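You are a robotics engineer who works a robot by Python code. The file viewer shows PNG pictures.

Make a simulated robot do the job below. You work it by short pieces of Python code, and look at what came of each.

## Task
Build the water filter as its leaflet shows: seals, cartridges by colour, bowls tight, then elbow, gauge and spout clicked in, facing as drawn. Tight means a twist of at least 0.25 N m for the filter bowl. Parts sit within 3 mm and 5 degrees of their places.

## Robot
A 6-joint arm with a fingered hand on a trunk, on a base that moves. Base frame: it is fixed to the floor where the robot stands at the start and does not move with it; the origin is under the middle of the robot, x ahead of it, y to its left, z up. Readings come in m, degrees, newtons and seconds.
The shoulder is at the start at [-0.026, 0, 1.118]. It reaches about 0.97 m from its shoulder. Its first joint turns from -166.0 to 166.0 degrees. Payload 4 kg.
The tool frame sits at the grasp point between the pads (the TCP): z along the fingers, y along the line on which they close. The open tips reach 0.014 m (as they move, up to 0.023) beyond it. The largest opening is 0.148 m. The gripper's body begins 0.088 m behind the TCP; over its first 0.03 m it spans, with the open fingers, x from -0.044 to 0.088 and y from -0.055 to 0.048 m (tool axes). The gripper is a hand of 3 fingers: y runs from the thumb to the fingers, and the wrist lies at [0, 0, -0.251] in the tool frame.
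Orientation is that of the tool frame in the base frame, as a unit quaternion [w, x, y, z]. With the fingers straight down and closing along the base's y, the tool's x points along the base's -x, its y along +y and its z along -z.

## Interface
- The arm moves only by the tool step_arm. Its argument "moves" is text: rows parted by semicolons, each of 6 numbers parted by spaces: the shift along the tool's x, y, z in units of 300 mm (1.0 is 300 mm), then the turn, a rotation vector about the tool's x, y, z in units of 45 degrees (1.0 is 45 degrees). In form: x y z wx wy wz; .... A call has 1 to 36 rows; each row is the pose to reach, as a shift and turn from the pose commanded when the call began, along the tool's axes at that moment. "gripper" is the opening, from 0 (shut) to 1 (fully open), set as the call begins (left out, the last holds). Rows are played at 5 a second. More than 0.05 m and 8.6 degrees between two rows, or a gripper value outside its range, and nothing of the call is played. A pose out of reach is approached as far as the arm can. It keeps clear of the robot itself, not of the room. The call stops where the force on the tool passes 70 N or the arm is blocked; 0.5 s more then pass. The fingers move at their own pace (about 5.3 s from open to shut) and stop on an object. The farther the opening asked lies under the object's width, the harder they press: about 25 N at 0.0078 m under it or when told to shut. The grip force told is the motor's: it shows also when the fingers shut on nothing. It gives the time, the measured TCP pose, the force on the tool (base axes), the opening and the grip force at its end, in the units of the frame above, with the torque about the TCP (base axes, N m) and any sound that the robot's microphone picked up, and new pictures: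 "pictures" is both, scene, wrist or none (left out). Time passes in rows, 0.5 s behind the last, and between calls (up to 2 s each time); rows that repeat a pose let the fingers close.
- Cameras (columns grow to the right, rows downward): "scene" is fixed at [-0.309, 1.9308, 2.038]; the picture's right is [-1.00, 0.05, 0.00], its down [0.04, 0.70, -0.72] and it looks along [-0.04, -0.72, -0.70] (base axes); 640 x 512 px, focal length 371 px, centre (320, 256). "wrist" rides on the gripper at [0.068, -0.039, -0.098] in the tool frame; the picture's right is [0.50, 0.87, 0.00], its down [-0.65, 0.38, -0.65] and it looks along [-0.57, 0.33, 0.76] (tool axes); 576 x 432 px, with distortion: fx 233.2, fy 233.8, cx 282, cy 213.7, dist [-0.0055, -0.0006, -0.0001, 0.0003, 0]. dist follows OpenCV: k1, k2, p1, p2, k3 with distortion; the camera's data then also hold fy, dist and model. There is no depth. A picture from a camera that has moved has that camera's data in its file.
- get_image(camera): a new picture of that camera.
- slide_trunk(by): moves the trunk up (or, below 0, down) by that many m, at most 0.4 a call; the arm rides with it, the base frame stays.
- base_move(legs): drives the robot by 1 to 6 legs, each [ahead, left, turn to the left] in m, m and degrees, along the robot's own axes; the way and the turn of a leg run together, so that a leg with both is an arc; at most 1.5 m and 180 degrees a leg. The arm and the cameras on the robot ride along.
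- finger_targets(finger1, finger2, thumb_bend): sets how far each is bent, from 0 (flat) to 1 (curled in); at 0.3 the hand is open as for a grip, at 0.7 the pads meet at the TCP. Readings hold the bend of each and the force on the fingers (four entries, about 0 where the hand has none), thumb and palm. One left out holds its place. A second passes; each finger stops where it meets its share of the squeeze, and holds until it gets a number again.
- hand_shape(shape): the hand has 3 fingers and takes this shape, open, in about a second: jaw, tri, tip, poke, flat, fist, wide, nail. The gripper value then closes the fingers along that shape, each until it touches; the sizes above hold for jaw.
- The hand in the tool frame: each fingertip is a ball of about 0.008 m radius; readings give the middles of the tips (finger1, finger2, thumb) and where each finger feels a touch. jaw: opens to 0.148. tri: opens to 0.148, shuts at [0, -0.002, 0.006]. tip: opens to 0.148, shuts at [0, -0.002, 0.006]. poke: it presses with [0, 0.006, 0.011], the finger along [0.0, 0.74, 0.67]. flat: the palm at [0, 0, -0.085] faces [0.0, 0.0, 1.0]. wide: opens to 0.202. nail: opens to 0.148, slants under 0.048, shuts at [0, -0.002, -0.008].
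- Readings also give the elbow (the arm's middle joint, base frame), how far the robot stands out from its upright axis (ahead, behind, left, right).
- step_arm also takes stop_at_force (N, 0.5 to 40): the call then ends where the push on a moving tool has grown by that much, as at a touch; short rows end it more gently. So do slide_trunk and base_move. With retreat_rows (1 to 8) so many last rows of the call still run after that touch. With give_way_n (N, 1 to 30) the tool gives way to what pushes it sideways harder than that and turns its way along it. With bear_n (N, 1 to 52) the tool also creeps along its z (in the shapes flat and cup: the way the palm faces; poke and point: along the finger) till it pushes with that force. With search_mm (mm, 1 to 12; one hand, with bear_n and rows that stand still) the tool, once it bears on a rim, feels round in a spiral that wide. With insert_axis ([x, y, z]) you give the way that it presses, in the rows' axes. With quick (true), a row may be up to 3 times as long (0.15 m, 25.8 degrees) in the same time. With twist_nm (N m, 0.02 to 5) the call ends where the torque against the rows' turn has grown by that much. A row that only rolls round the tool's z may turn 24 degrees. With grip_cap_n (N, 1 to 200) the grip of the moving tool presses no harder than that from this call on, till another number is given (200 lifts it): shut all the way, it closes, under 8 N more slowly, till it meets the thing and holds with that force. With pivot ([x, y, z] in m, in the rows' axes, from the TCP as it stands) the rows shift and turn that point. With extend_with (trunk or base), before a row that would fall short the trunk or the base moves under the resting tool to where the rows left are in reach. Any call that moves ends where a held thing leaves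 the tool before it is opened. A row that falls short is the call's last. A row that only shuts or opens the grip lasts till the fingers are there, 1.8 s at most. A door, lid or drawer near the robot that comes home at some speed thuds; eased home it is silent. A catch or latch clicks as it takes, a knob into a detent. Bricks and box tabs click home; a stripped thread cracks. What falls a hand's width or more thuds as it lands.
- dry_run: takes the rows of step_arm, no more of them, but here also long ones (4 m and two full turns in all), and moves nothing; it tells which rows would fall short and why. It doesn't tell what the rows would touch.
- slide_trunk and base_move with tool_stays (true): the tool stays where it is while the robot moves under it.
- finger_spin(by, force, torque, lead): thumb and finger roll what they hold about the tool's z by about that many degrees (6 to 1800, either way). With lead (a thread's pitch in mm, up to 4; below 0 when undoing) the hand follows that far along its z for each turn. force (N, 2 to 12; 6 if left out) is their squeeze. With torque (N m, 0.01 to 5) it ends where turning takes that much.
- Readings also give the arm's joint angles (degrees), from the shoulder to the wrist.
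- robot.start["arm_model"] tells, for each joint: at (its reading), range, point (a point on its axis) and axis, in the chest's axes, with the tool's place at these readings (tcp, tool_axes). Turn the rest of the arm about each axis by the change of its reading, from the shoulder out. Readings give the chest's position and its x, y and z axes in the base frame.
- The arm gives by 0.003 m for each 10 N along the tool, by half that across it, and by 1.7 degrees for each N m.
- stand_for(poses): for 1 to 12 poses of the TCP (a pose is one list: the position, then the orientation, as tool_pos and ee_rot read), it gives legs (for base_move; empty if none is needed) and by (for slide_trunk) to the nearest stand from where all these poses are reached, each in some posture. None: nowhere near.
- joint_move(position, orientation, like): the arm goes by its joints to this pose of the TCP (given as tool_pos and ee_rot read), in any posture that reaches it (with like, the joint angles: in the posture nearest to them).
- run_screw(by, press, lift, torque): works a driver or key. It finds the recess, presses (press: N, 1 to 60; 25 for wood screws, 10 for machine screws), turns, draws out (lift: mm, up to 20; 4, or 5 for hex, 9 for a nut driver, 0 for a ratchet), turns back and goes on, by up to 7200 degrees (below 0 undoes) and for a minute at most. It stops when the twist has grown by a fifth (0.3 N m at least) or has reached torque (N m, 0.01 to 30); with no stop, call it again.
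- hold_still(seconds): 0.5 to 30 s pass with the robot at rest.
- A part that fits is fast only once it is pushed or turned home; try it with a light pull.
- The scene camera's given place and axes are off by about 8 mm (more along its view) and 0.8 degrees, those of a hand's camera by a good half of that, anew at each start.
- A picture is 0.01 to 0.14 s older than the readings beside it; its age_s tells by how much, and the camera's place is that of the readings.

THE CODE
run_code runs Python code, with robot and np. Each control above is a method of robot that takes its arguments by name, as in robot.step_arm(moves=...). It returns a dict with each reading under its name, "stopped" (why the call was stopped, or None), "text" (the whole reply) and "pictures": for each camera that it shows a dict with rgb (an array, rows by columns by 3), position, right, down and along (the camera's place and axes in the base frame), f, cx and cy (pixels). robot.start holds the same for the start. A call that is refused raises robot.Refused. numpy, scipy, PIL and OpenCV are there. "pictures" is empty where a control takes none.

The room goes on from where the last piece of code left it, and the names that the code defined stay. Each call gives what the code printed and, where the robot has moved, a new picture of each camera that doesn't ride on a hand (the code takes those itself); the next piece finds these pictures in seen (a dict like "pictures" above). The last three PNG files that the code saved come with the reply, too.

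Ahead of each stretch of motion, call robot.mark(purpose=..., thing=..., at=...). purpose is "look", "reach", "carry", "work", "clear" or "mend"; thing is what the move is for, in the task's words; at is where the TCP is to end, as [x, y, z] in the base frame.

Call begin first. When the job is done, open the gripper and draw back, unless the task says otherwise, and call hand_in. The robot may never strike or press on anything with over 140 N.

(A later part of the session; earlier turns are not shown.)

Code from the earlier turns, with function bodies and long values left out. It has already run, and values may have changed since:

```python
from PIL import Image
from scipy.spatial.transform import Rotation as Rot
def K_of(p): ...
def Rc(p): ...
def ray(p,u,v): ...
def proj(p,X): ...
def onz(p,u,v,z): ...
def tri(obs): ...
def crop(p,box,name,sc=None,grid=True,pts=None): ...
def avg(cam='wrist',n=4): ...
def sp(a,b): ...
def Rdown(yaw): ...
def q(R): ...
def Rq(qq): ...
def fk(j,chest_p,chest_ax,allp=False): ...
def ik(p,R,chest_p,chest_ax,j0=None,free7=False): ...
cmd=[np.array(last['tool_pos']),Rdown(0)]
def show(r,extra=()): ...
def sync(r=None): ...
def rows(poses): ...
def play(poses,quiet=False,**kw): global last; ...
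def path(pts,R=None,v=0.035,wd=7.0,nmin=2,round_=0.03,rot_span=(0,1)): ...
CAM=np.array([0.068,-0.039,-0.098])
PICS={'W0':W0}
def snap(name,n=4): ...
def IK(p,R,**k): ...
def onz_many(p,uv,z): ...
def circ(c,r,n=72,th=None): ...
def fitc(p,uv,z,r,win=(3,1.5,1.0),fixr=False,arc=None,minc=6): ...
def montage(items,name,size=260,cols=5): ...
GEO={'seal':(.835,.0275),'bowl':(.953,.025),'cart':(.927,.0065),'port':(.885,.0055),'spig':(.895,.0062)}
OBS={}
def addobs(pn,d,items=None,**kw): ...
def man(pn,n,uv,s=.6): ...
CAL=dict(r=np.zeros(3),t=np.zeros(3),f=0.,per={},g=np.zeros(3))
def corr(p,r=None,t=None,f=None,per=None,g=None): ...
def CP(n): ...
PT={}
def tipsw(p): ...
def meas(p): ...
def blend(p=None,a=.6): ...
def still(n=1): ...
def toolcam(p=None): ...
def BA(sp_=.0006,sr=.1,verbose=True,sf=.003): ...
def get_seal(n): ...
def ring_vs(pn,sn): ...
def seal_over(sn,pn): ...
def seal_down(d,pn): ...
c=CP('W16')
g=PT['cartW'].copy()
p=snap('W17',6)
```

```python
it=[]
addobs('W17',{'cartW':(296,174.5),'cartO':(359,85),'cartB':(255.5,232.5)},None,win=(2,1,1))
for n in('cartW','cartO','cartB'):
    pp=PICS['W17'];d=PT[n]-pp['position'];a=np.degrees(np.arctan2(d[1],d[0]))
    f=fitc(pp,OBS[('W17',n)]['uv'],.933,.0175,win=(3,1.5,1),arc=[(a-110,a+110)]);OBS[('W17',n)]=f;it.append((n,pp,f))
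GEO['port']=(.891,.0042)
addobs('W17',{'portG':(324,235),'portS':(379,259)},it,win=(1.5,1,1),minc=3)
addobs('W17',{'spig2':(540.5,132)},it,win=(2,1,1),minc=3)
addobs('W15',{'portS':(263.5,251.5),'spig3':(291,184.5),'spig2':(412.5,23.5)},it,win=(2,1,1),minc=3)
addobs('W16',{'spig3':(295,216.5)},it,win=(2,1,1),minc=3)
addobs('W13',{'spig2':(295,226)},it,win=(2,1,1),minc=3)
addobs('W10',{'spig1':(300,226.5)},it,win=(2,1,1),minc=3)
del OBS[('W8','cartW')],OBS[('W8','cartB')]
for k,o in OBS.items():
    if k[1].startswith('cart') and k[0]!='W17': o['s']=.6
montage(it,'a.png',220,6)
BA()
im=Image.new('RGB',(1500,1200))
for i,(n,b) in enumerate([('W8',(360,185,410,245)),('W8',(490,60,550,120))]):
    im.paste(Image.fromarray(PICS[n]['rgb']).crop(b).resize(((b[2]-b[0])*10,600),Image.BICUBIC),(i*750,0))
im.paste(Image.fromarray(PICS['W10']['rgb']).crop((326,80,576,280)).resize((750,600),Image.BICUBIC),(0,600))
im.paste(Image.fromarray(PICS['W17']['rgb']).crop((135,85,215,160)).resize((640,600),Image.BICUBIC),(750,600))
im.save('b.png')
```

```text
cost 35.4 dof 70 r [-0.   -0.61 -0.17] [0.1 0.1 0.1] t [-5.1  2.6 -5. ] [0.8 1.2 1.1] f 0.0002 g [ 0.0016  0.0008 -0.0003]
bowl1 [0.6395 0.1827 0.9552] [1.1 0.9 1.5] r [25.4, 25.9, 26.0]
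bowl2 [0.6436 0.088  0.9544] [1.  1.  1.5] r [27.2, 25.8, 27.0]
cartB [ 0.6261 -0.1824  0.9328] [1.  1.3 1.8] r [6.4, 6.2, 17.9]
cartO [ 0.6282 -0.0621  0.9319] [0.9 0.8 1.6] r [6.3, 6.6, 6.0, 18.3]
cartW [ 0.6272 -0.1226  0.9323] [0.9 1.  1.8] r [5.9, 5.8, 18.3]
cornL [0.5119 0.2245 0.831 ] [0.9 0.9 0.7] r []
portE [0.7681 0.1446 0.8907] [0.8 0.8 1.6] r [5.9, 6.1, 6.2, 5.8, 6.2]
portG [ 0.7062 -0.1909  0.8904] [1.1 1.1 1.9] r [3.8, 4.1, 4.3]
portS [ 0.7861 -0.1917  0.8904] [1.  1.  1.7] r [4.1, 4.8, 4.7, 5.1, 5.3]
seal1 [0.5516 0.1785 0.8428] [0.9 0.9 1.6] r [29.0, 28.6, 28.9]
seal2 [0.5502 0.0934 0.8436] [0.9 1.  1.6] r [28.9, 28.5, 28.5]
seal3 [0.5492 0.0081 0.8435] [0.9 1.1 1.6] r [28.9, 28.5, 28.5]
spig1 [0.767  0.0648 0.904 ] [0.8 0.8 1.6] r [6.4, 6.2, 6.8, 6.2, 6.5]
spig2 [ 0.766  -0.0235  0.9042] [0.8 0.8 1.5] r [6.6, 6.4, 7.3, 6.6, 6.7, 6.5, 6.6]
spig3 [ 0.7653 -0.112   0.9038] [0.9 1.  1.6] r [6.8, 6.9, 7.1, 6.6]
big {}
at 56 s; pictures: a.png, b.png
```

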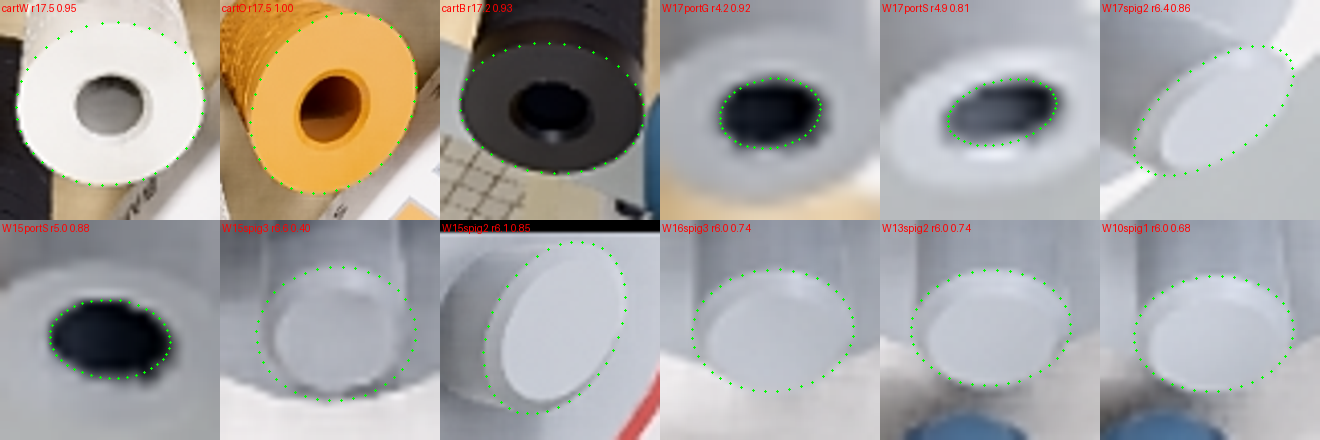

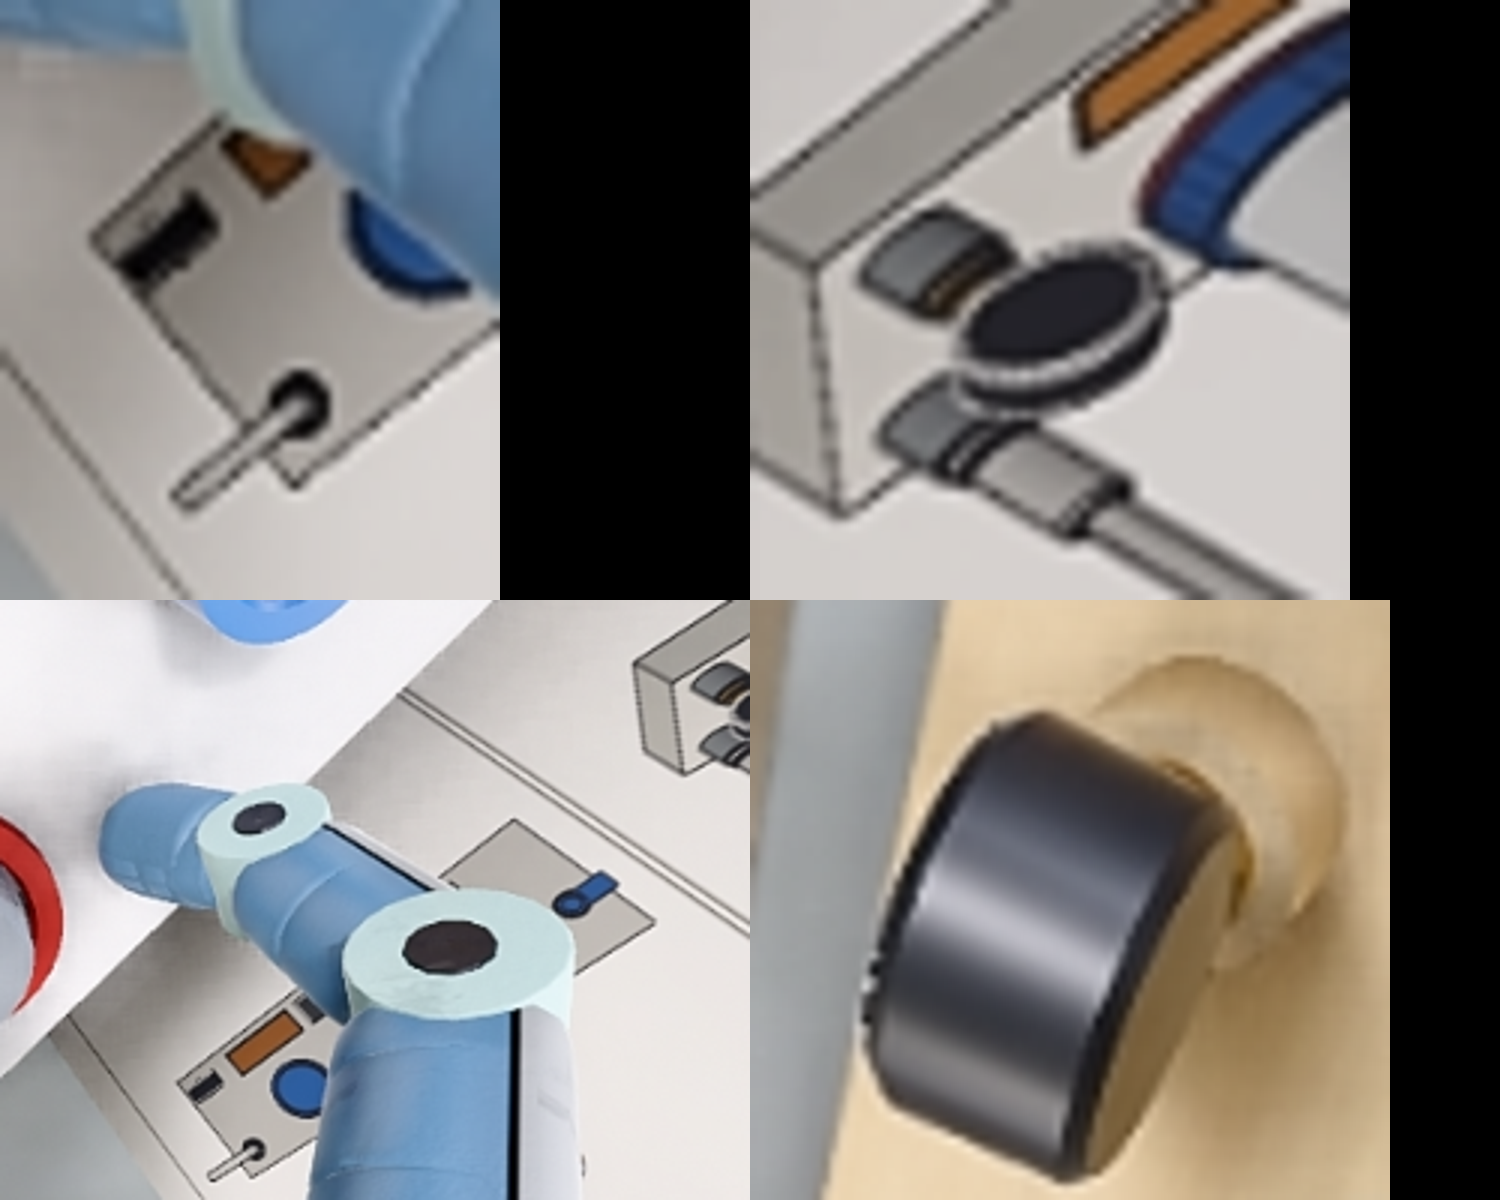

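```python
def settle(pn):
    cmd[0]=np.array(PICS[pn]['position'])-PICS[pn]['tool'][1].apply(CAM)+CAL['per'][pn][:3]
    cmd[1]=Rot.from_rotvec(.7*(PICS[pn]['tool'][1]*cmd[1].inv()).as_rotvec())*cmd[1]
print(cmd[0]);settle('W17');print(cmd[0])
g=PT['cartW']+[-.0012,.0003,-.0075]
r=play(path([[g[0],g[1],.95],g],Rdown(-90.7),v=.012),stop_at_force=3)
if not r['stopped']:
    r=play(still(),gripper=0,grip_cap_n=14)
p=snap('W18',4);crop(p,(180,60,420,300),'a.png',5)
```

```text
[ 0.6262 -0.1213  0.96  ]
[ 0.6237 -0.1226  0.9597]
stopped None | tool_pos [0.6264, -0.1219, 0.9244] | wrist_force [-0.3, -0.1, -0.3] | moment [0.0, 0.01, 0.03] | grip_width 0.0502 | gripper_force 0.1 | finger forces [0.1, 0.1, 0.0, 0.0, 0.0, 0.0] | joint angles [15.9, 22.0, 0.0, 112.3, 3.6, 38.1, -17.6] | yaw/tilt [-90.81   0.16  -0.16]
    {"joints allow a turn about the tool's z of": [190.0, -150.0]}
stopped None | tool_pos [0.6264, -0.1219, 0.9245] | wrist_force [-0.2, 0.3, -0.5] | moment [-0.01, 0.0, -0.02] | grip_width 0.0315 | gripper_force 14.2 | finger forces [12.1, 11.8, 0.0, 0.1, 12.3, 0.0] | joint angles [15.9, 22.0, 0.0, 112.3, 3.6, 38.1, -17.6] | yaw/tilt [-90.81   0.16  -0.16]
    {'mean force': [0.05, -0.05, 0.24], 'touch': [[0.0163, 0.0093, 0.0066], [-0.0145, 0.009, 0.0068], [-0.0002, -0.0177, 0.0066]], "joints allow a turn about the tool's z of": [190.0, -150.0]}
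at 59 s; pictures: scene, a.png
```

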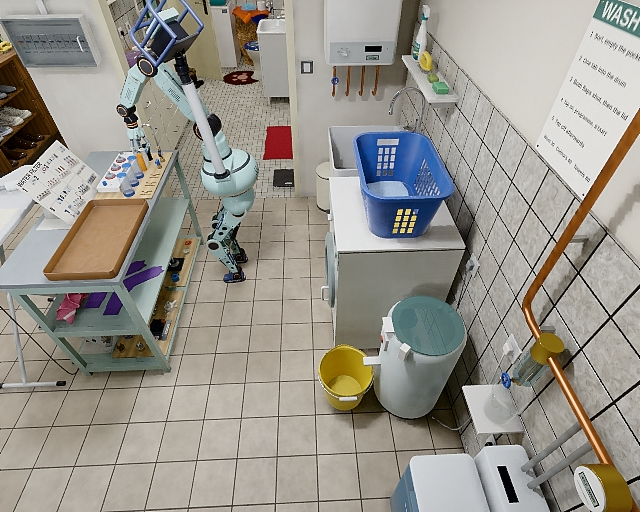

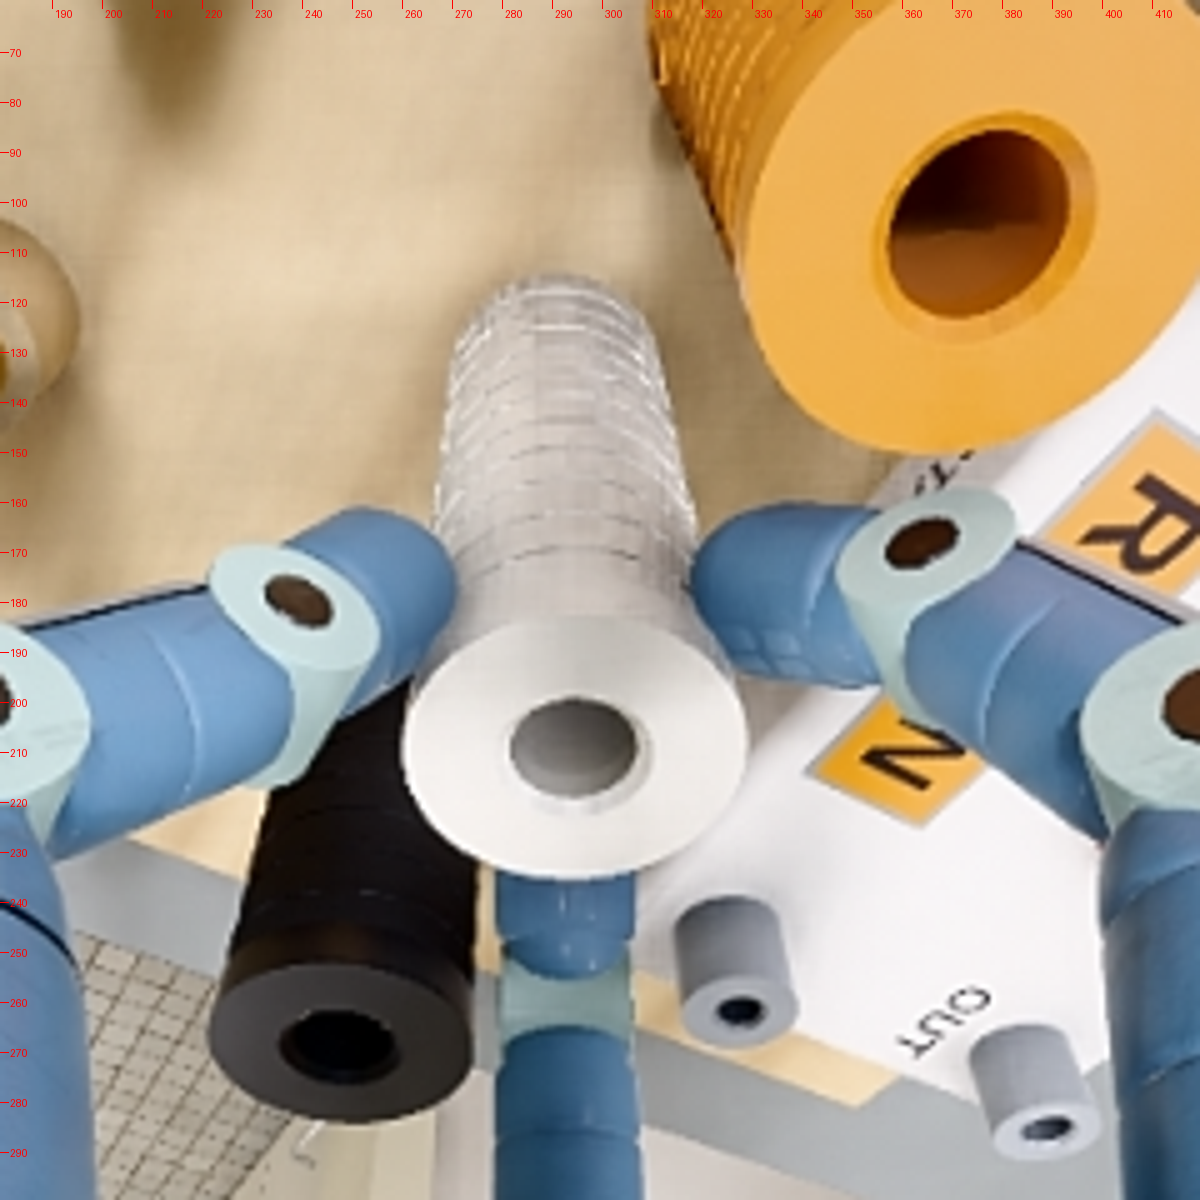

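```python
def toolof(p): return np.array(p['position'])-p['tool'][1].apply(CAM)
def inhand(pn,dtop,dbot,rt,rb,name='a.png',wb=(3,1.5,1),half=80):
    p=PICS[pn];c=corr(p);m=toolof(p);d=m-c['position'];a=np.degrees(np.arctan2(d[1],d[0]))
    f=fitc(c,proj(c,m+[0,0,dtop])[0],m[2]+dtop,rt,win=(5,2,1),arc=[(a-100,a+100)],fixr=True)
    h=fitc(c,proj(c,m+[0,0,dbot])[0],m[2]+dbot,rb,win=wb,arc=[(a+180-half,a+180+half)],fixr=True,minc=2.5)
    montage([('top',c,f),('bot',c,h)],name,500,2)
    print('tool',m,'read',p['tool'][0],'cmd',cmd[0],'top',(f['c']-m)*1e3,'bot',(h['c']-m)*1e3,round(f['inl'],2),round(h['inl'],2))
    return f['c']-m,h['c']-m
inhand('W18',.0078,-.0935,.0182,.0182,'c.png')
t=PT['spig1'][:2]-[.001,0]
robot.mark(purpose='carry',thing='white cartridge',at=[*t,.981])
r=play(path([[*cmd[0][:2],1.06],[*t,1.05],[*t,1.008]],v=.035,round_=.03))
p=snap('W19',4);top,bot=inhand('W19',.0078,-.0935,.0182,.0182)
crop(p,(200,40,400,240),'b.png',5,pts=proj(corr(p),circ([*PT['spig1'][:2],.871],.0287,36)))
```

```text
tool [ 0.6268 -0.1204  0.9239] read [ 0.6264 -0.1219  0.9245] cmd [ 0.626  -0.1223  0.9248] top [ 1.1702 -1.6608  7.8   ] bot [  2.1212  -2.6493 -93.5   ] 0.82 0.6
stopped None | tool_pos [0.7675, 0.0636, 1.0085] | wrist_force [-0.4, -0.4, -0.8] | moment [-0.03, -0.01, 0.0] | grip_width 0.0315 | gripper_force 14.3 | finger forces [12.2, 11.8, 0.1, 0.1, 12.2, 0.0] | joint angles [-6.4, 31.1, 0.0, 78.6, -0.9, 62.4, 7.8] | yaw/tilt [-90.81   0.16  -0.16]
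    {'touch': [[0.0156, 0.0088, 0.0053], [-0.0158, 0.0086, 0.006], [0.0001, -0.0177, 0.0063]], "joints allow a turn about the tool's z of": [160.0, -180.0]}
tool [0.7672 0.0646 1.0071] read [0.7675 0.0636 1.0085] cmd [0.766  0.0648 1.008 ] top [ 1.4113 -1.5656  7.8   ] bot [  0.9495  -1.1127 -93.5   ] 0.8 0.95
at 62 s; pictures: scene, c.png, a.png, b.png
```

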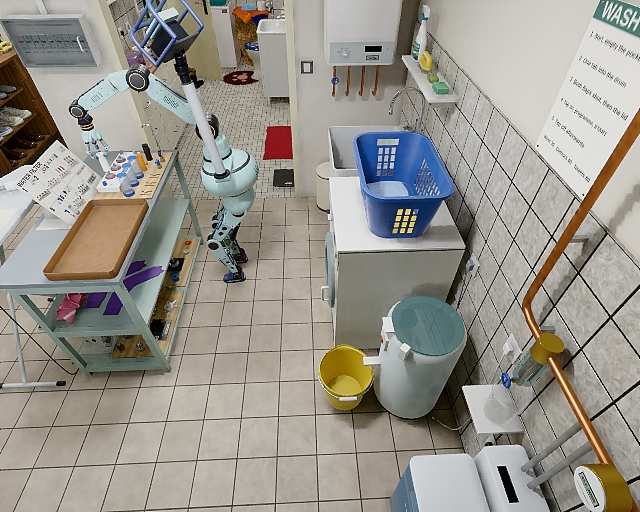

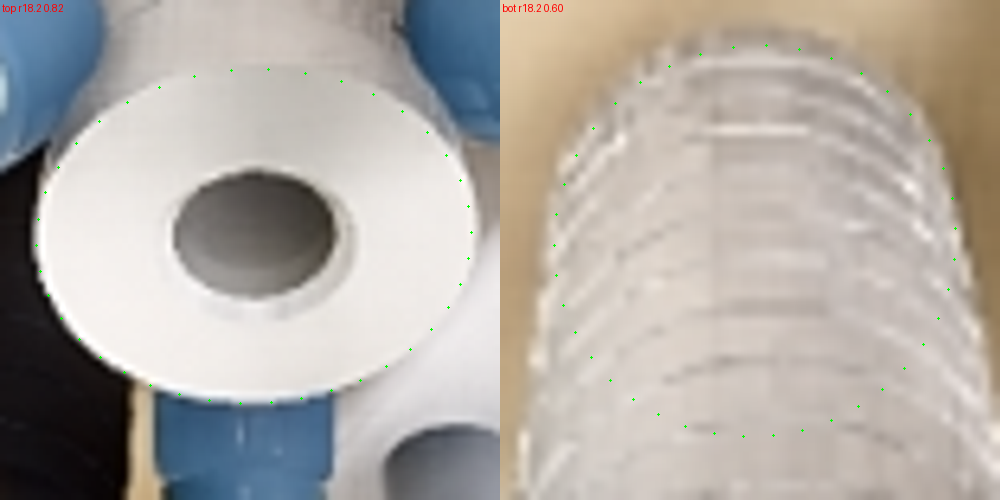

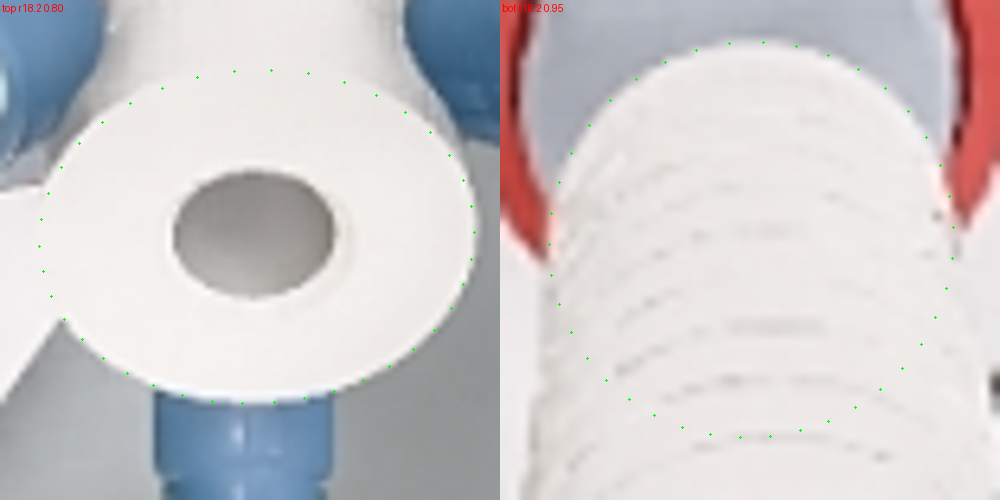

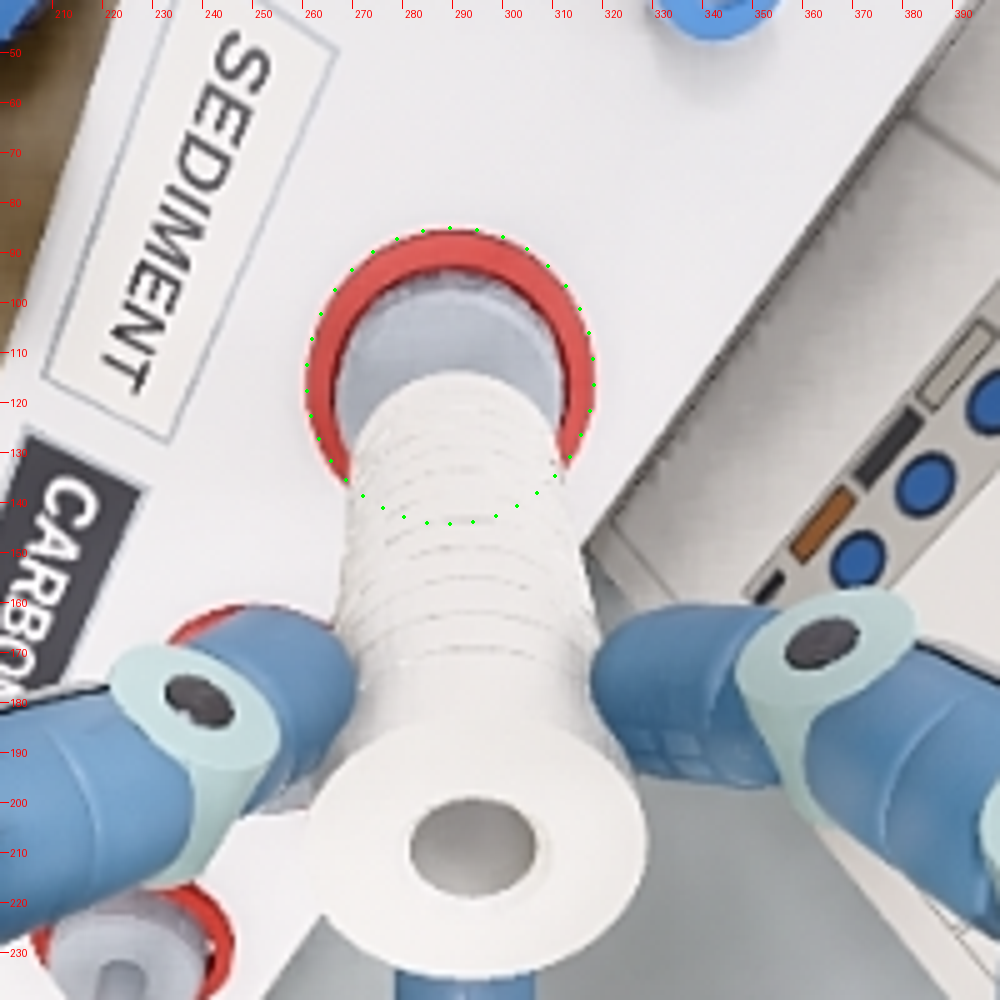

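```python
t=cmd[0][:2]+[-.0011,.0011]
r=play(path([[*t,1.001],[*t,.979]],v=.006),stop_at_force=6)
p=snap('W20',4);crop(p,(200,40,400,240),'b.png',5,pts=proj(corr(p),circ([*PT['spig1'][:2],.8885],.0182,36)))
```

```text
stopped None | tool_pos [0.7658, 0.0666, 0.9774] | wrist_force [0.7, -0.7, 0.2] | moment [-0.04, 0.0, 0.0] | grip_width 0.0316 | gripper_force 13.7 | finger forces [12.5, 11.9, 0.0, 0.1, 13.0, 0.0] | joint angles [-6.6, 32.7, 0.0, 80.9, -1.1, 58.5, 8.1] | yaw/tilt [-90.81   0.     0.  ]
    {'touch': [[0.0156, 0.0077, 0.006], [-0.0154, 0.0094, 0.0061], [-0.0005, -0.018, 0.0055]], "joints allow a turn about the tool's z of": [160.0, -180.0]}
at 64 s; pictures: scene, b.png
```

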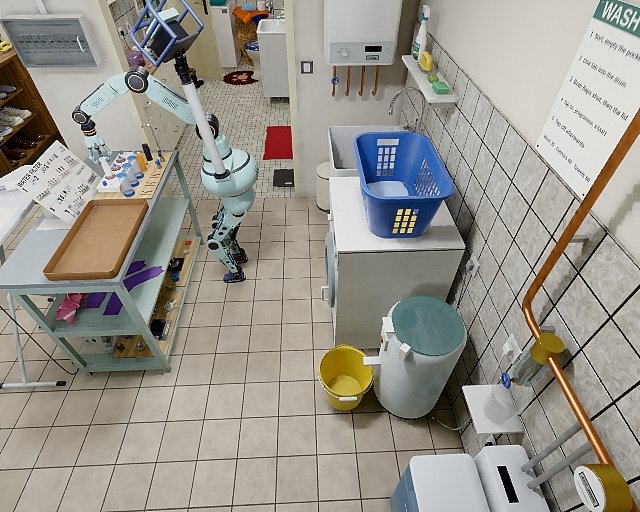

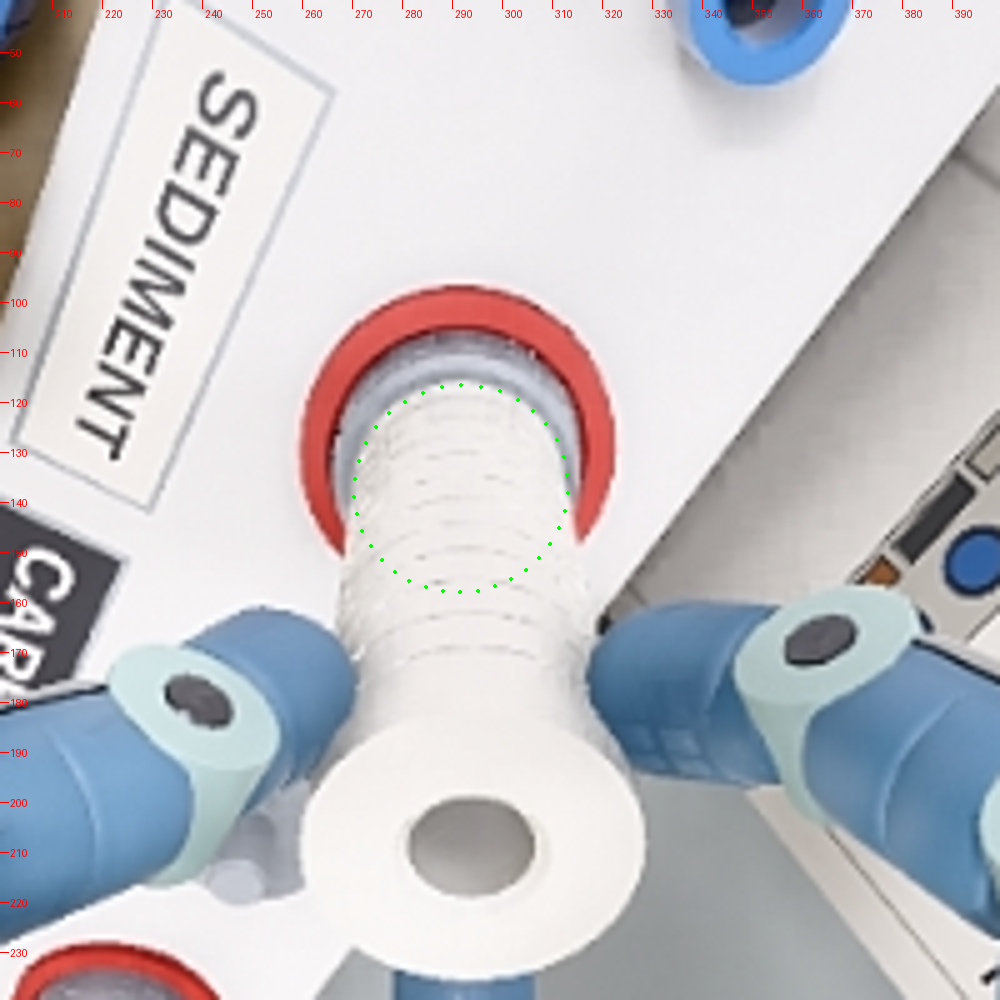

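```python
robot.mark(purpose='work',thing='white cartridge',at=[*t,.976])
r=play(path([[*t,.973]],v=.002),stop_at_force=7)
p=snap('W21',4);crop(p,(200,40,400,240),'b.png',5,pts=proj(corr(p),circ([*PT['spig1'][:2],.885],.0182,36)));print(toolof(p))
```

```text
stopped stopped in row 4: the force on the tool changed by as much as was asked; the commanded pose now lies on the row's line, as far along as the tool got | tool_pos [0.7658, 0.0657, 0.9779] | wrist_force [0.4, -0.8, 1.5] | moment [-0.03, 0.04, -0.04] | grip_width 0.032 | gripper_force 14.0 | finger forces [13.5, 12.6, 0.1, 0.0, 13.5, 0.0] | joint angles [-6.5, 32.8, 0.0, 80.8, -1.0, 58.5, 8.0] | yaw/tilt [-90.81   0.     0.  ]
    {'touch': [[0.0161, 0.0083, 0.0062], [-0.0155, 0.0095, 0.0056], [0.0001, -0.0176, 0.005]], "joints allow a turn about the tool's z of": [160.0, -180.0], 'stopped in row 4': "the force on the tool changed by as much as was asked; the commanded pose now lies on the row's line, as far along as the tool got"}
[0.7651 0.0667 0.9776]
at 65 s; pictures: scene, b.png
```

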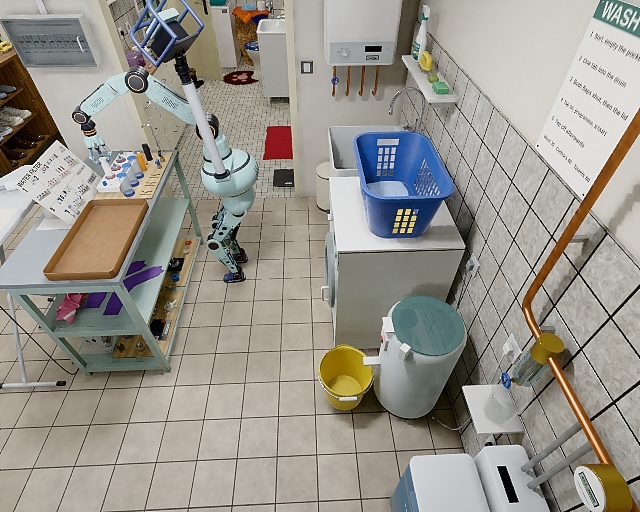

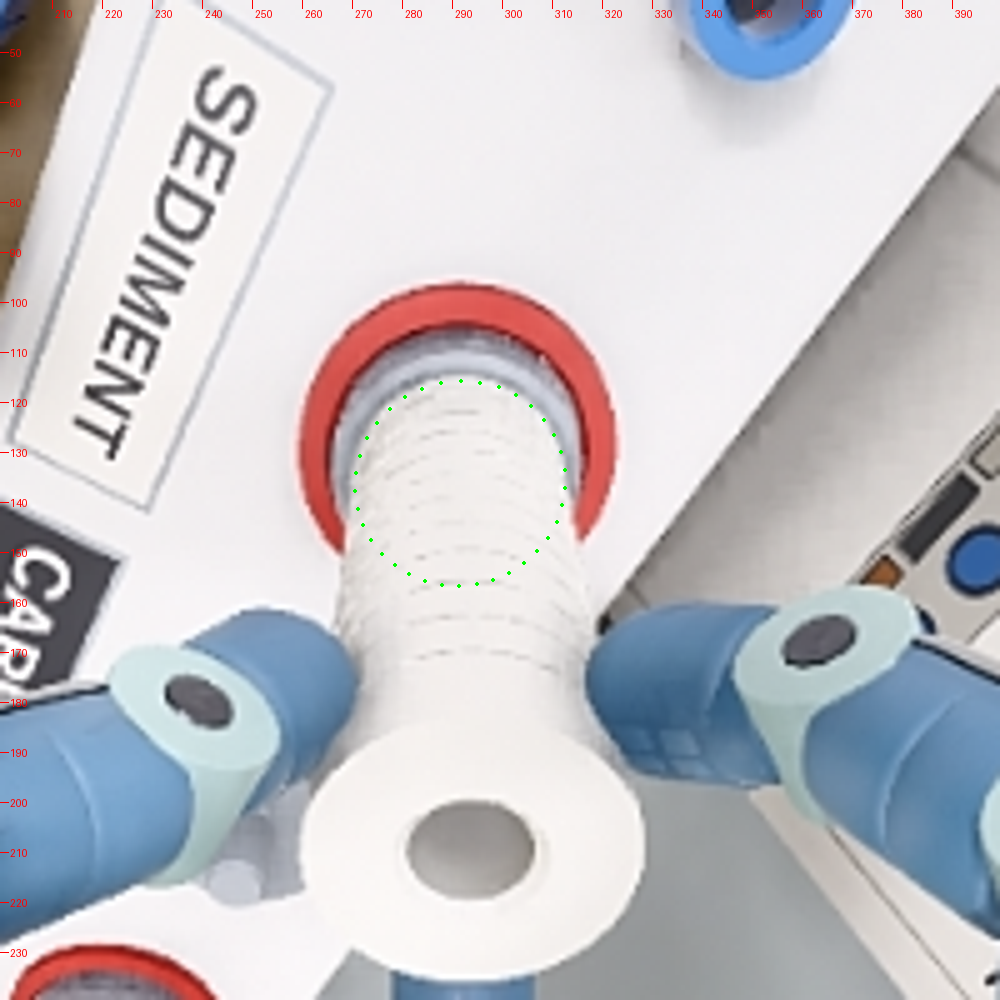

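```python
def multi(items,name,size=650,cols=2):
    rws=(len(items)+cols-1)//cols;M=Image.new('RGB',(cols*size,rws*size))
    for i,it_ in enumerate(items):
        p,b=it_[:2];p=PICS[p] if isinstance(p,str) else p
        crop(p,b,'/tmp/_t.bmp',max(1,size//max(b[2]-b[0],b[3]-b[1])),pts=it_[2] if len(it_)>2 else None)
        M.paste(Image.open('/tmp/_t.bmp'),((i%cols)*size,(i//cols)*size))
    M.save(name)
multi([('W0',(160,175,268,283)),('W14',(165,310,237,382)),('W17',(160,190,376,406)),('W4',(170,275,260,365))],'a.png')
multi([('W18',(0,100,325,425)),('W21',(0,100,325,425)),('W12',(0,100,325,425)),('W11',(100,200,316,416))],'b.png')
```

```text
at 65 s; pictures: a.png, b.png
```

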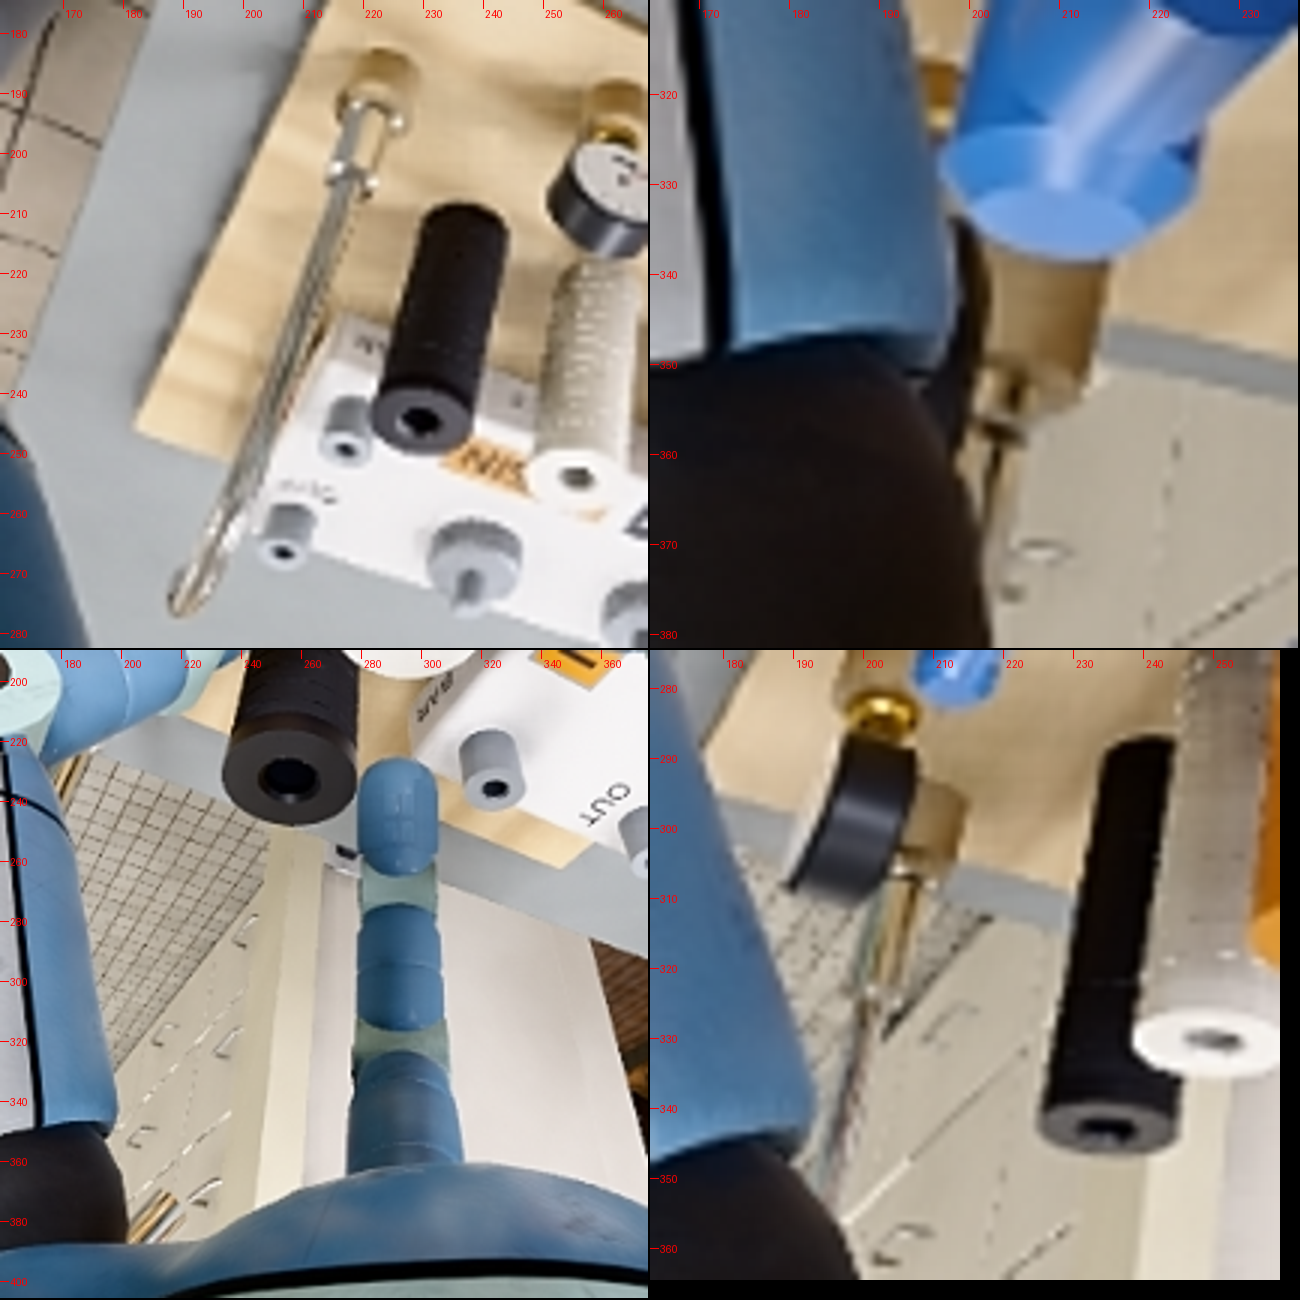

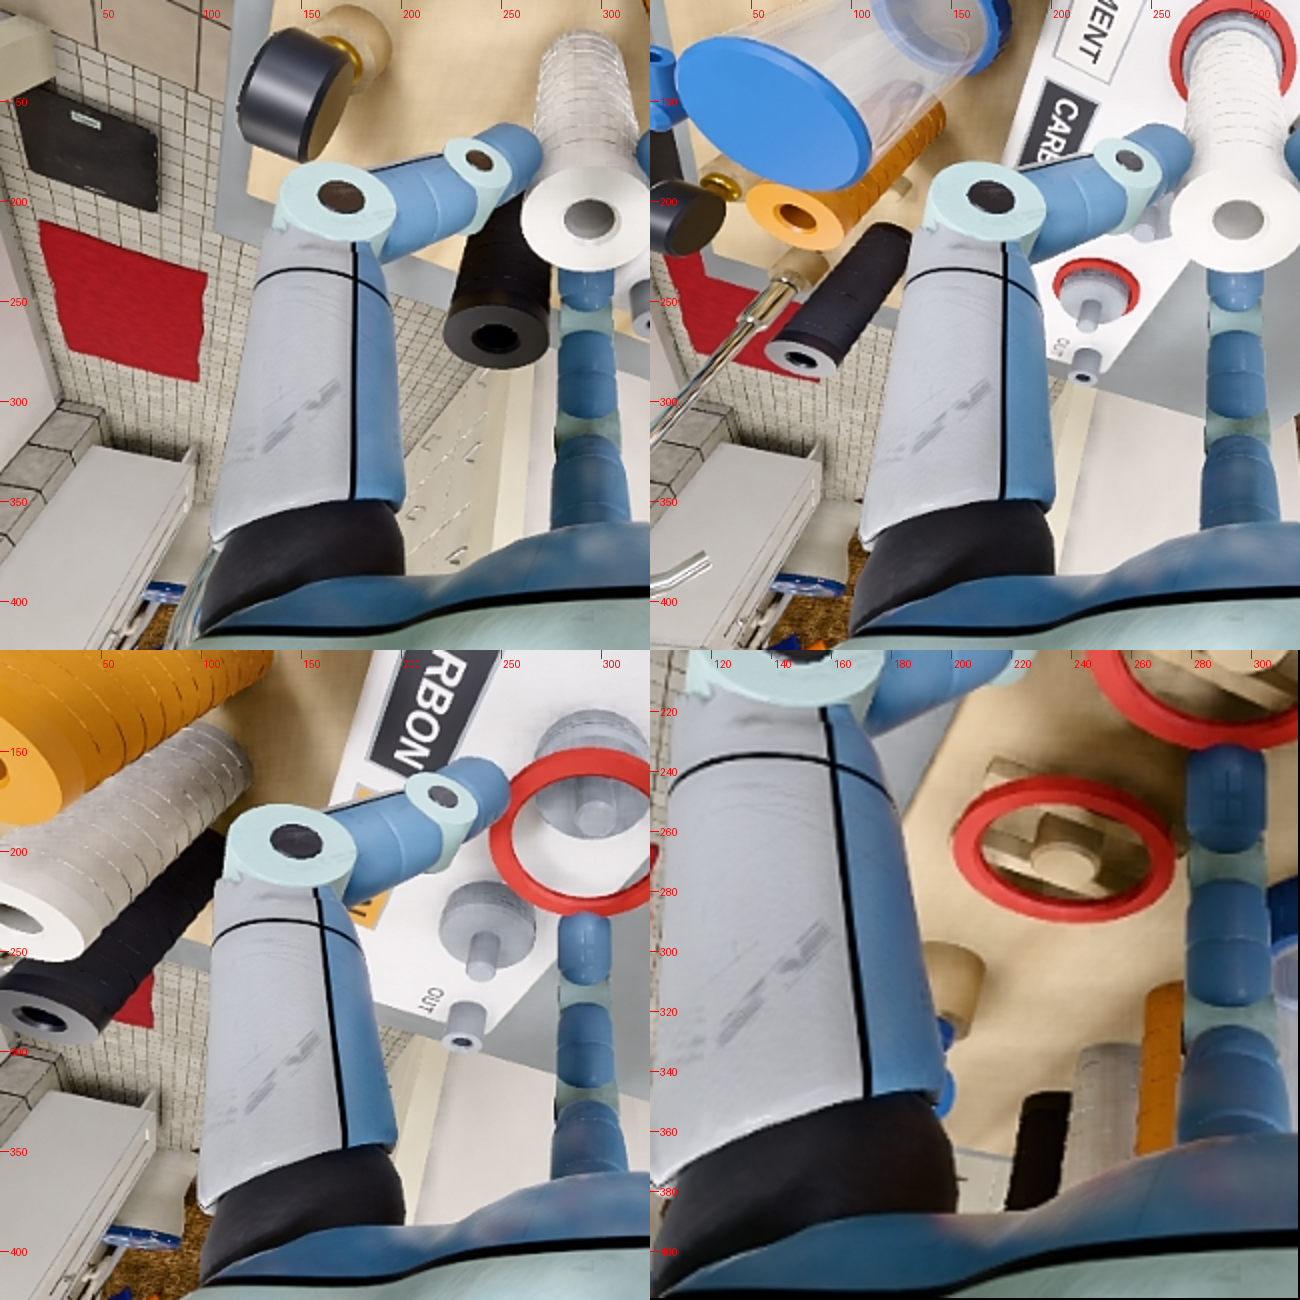

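```python
print('tip',tri([(CP('W17'),217,373),(CP('W21'),27.5,379)]))
print('sleeve top',tri([(CP('W0'),217.8,204),(CP('W4'),202,324),(CP('W21'),50.5,261.5)]))
print('collar',tri([(CP('W0'),221,193),(CP('W4'),206,307.5),(CP('W21'),68.5,241)]))
for x in (.54,.56,.57,.58):
    o,r_=ray(CP('W0'),189.5,276.5);print(o+r_*(x-o[0])/r_[0])
multi([('W19',(0,130,300,430)),('W21',(100,160,200,260))],'a.png')
```

```text
tip (array([ 0.6301, -0.2339,  1.0162]), [[-0.1, 1.0], [0.3, -0.7]])
sleeve top (array([ 0.571 , -0.2365,  0.8917]), [[0.2, 0.3], [-0.8, -0.3], [1.2, 0.4]])
collar (array([ 0.5702, -0.2375,  0.8563]), [[0.3, 0.4], [-0.7, -1.0], [0.8, 1.4]])
[ 0.54   -0.2436  1.0814]
[ 0.56   -0.242   1.0692]
[ 0.57   -0.2412  1.0631]
[ 0.58   -0.2404  1.057 ]
at 65 s; pictures: a.png
```

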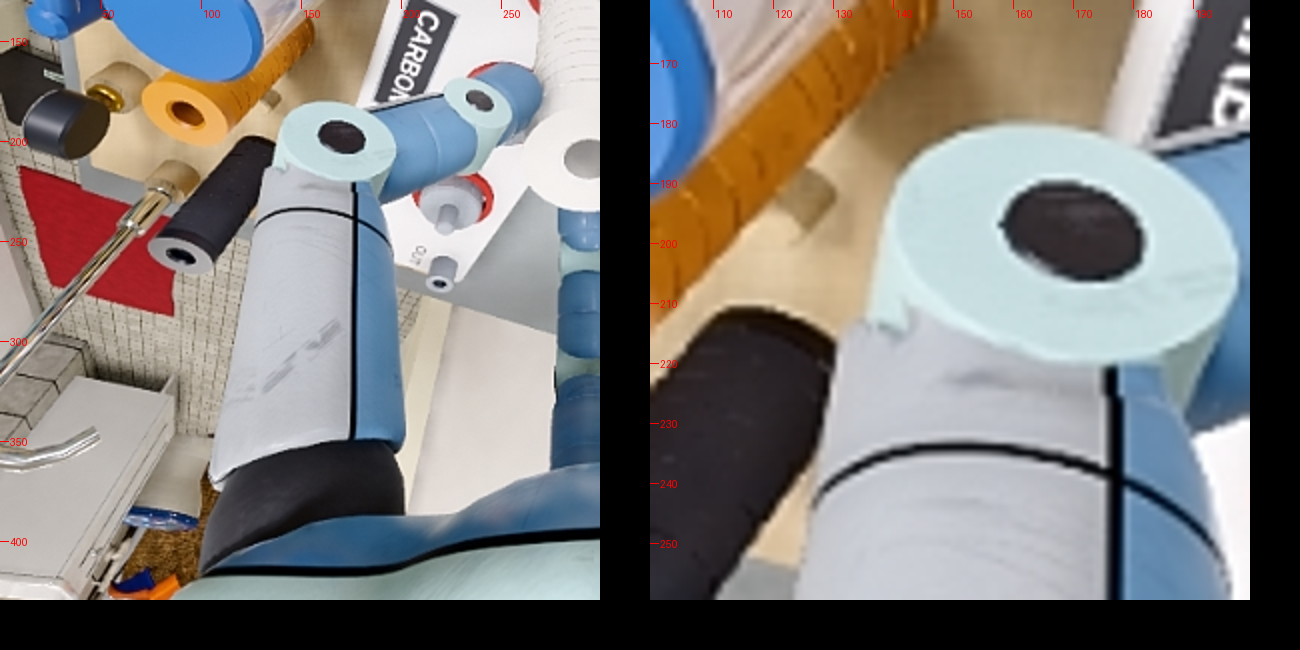

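```python
robot.mark(purpose='clear',thing='white cartridge',at=[*cmd[0][:2],1.02])
r=play(still(),gripper=0.34,quiet=True)
Rb=Rot.from_euler('x',-14,degrees=True)*Rdown(-90);print(Rb.apply([0,0,1]))
gb=PT['cartB']+[-.001,.001,-.015]-Rb.apply([0,0,.006])
robot.mark(purpose='reach',thing='black cartridge',at=gb.tolist())
r=play(path([[*cmd[0][:2],1.035],[.66,-.11,1.01],[gb[0],gb[1]+.012,.965],[gb[0],gb[1]+.003,.956]],Rb,v=.035,round_=.025,rot_span=(.15,.8)))
p=snap('W22',4);crop(p,(100,40,450,430),'a.png',3,pts=proj(corr(p),circ(PT['cartB'],.0182,36)))
```

```text
[ 0.     -0.2419 -0.9703]
stopped None | tool_pos [0.6227, -0.177, 0.9557] | wrist_force [0.8, 0.8, -1.3] | moment [0.0, -0.01, 0.03] | grip_width 0.0516 | gripper_force 0.0 | finger forces [0.1, 0.0, 0.0, 0.0, 0.0, 0.0] | joint angles [15.5, 18.8, 0.0, 112.6, -18.1, 38.6, -1.1] | yaw/tilt [-90.18 -13.73   0.1 ]
    {"joints allow a turn about the tool's z of": [170.0, -170.0]}
at 69 s; pictures: scene, a.png
```

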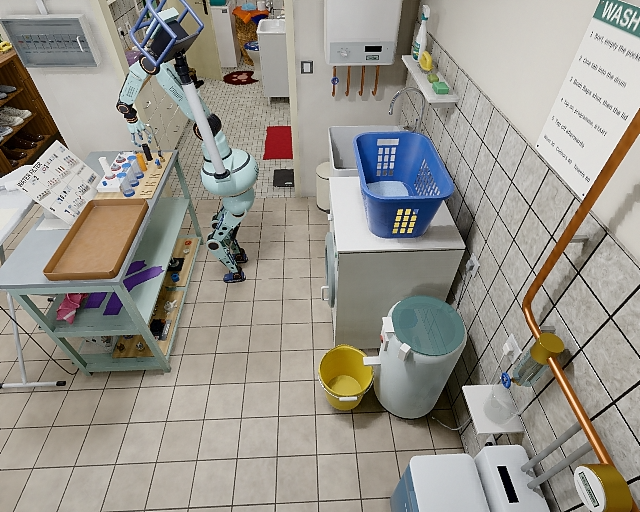

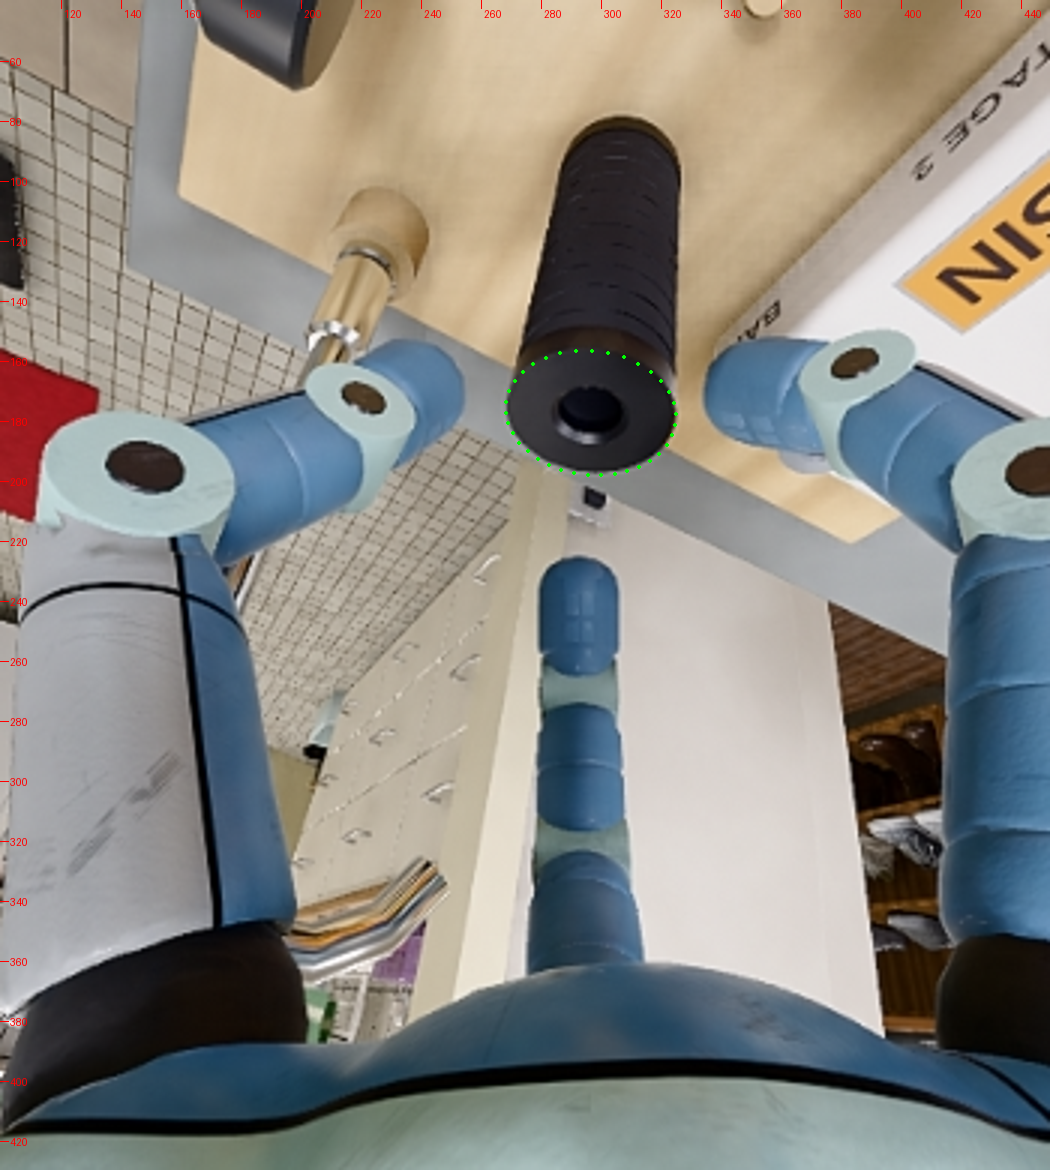

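```python
print(toolof(p),cmd[0]);cmd[0]=toolof(p)
g=gb+[-.0005,.0008,0]
r=play(path([[g[0],g[1],.948],g],v=.012),stop_at_force=3)
if not r['stopped']:
    r=play(still(),gripper=0,grip_cap_n=14)
p=snap('W23',4);top,bot=inhand('W23',.009,-.0925,.0182,.0182,wb=(4,2,1))
```

```text
[ 0.6232 -0.1763  0.9567] [ 0.6251 -0.177   0.956 ]
stopped None | tool_pos [0.626, -0.1789, 0.9235] | wrist_force [-0.6, 0.7, -0.8] | moment [0.02, 0.01, -0.01] | grip_width 0.0516 | gripper_force 0.0 | finger forces [0.0, 0.1, 0.0, 0.0, 0.0, 0.0] | joint angles [15.5, 22.7, 0.0, 112.9, -20.1, 34.6, 1.4] | yaw/tilt [-90.18 -13.89   0.1 ]
    {"joints allow a turn about the tool's z of": [170.0, -170.0]}
stopped None | tool_pos [0.626, -0.179, 0.9234] | wrist_force [0.2, 0.0, 0.7] | moment [0.04, 0.03, 0.0] | grip_width 0.0336 | gripper_force 10.2 | finger forces [7.6, 7.9, 0.0, 0.1, 8.1, 0.1] | joint angles [15.5, 22.7, 0.0, 112.9, -20.0, 34.5, 1.4] | yaw/tilt [-90.18 -13.73   0.1 ]
    {'mean force': [0.01, 0.03, 0.18], 'touch': [[0.016, 0.008, 0.0059], [-0.015, 0.008, 0.0047], [0.0001, -0.0196, 0.0048]], "joints allow a turn about the tool's z of": [170.0, -170.0]}
tool [ 0.6262 -0.1801  0.9229] read [ 0.626  -0.179   0.9234] cmd [ 0.6246 -0.1792  0.9236] top [ 1.0825 -4.1468  9.    ] bot [  3.6638  -2.0314 -92.5   ] 0.8 0.45
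at 72 s; pictures: scene, a.png
```

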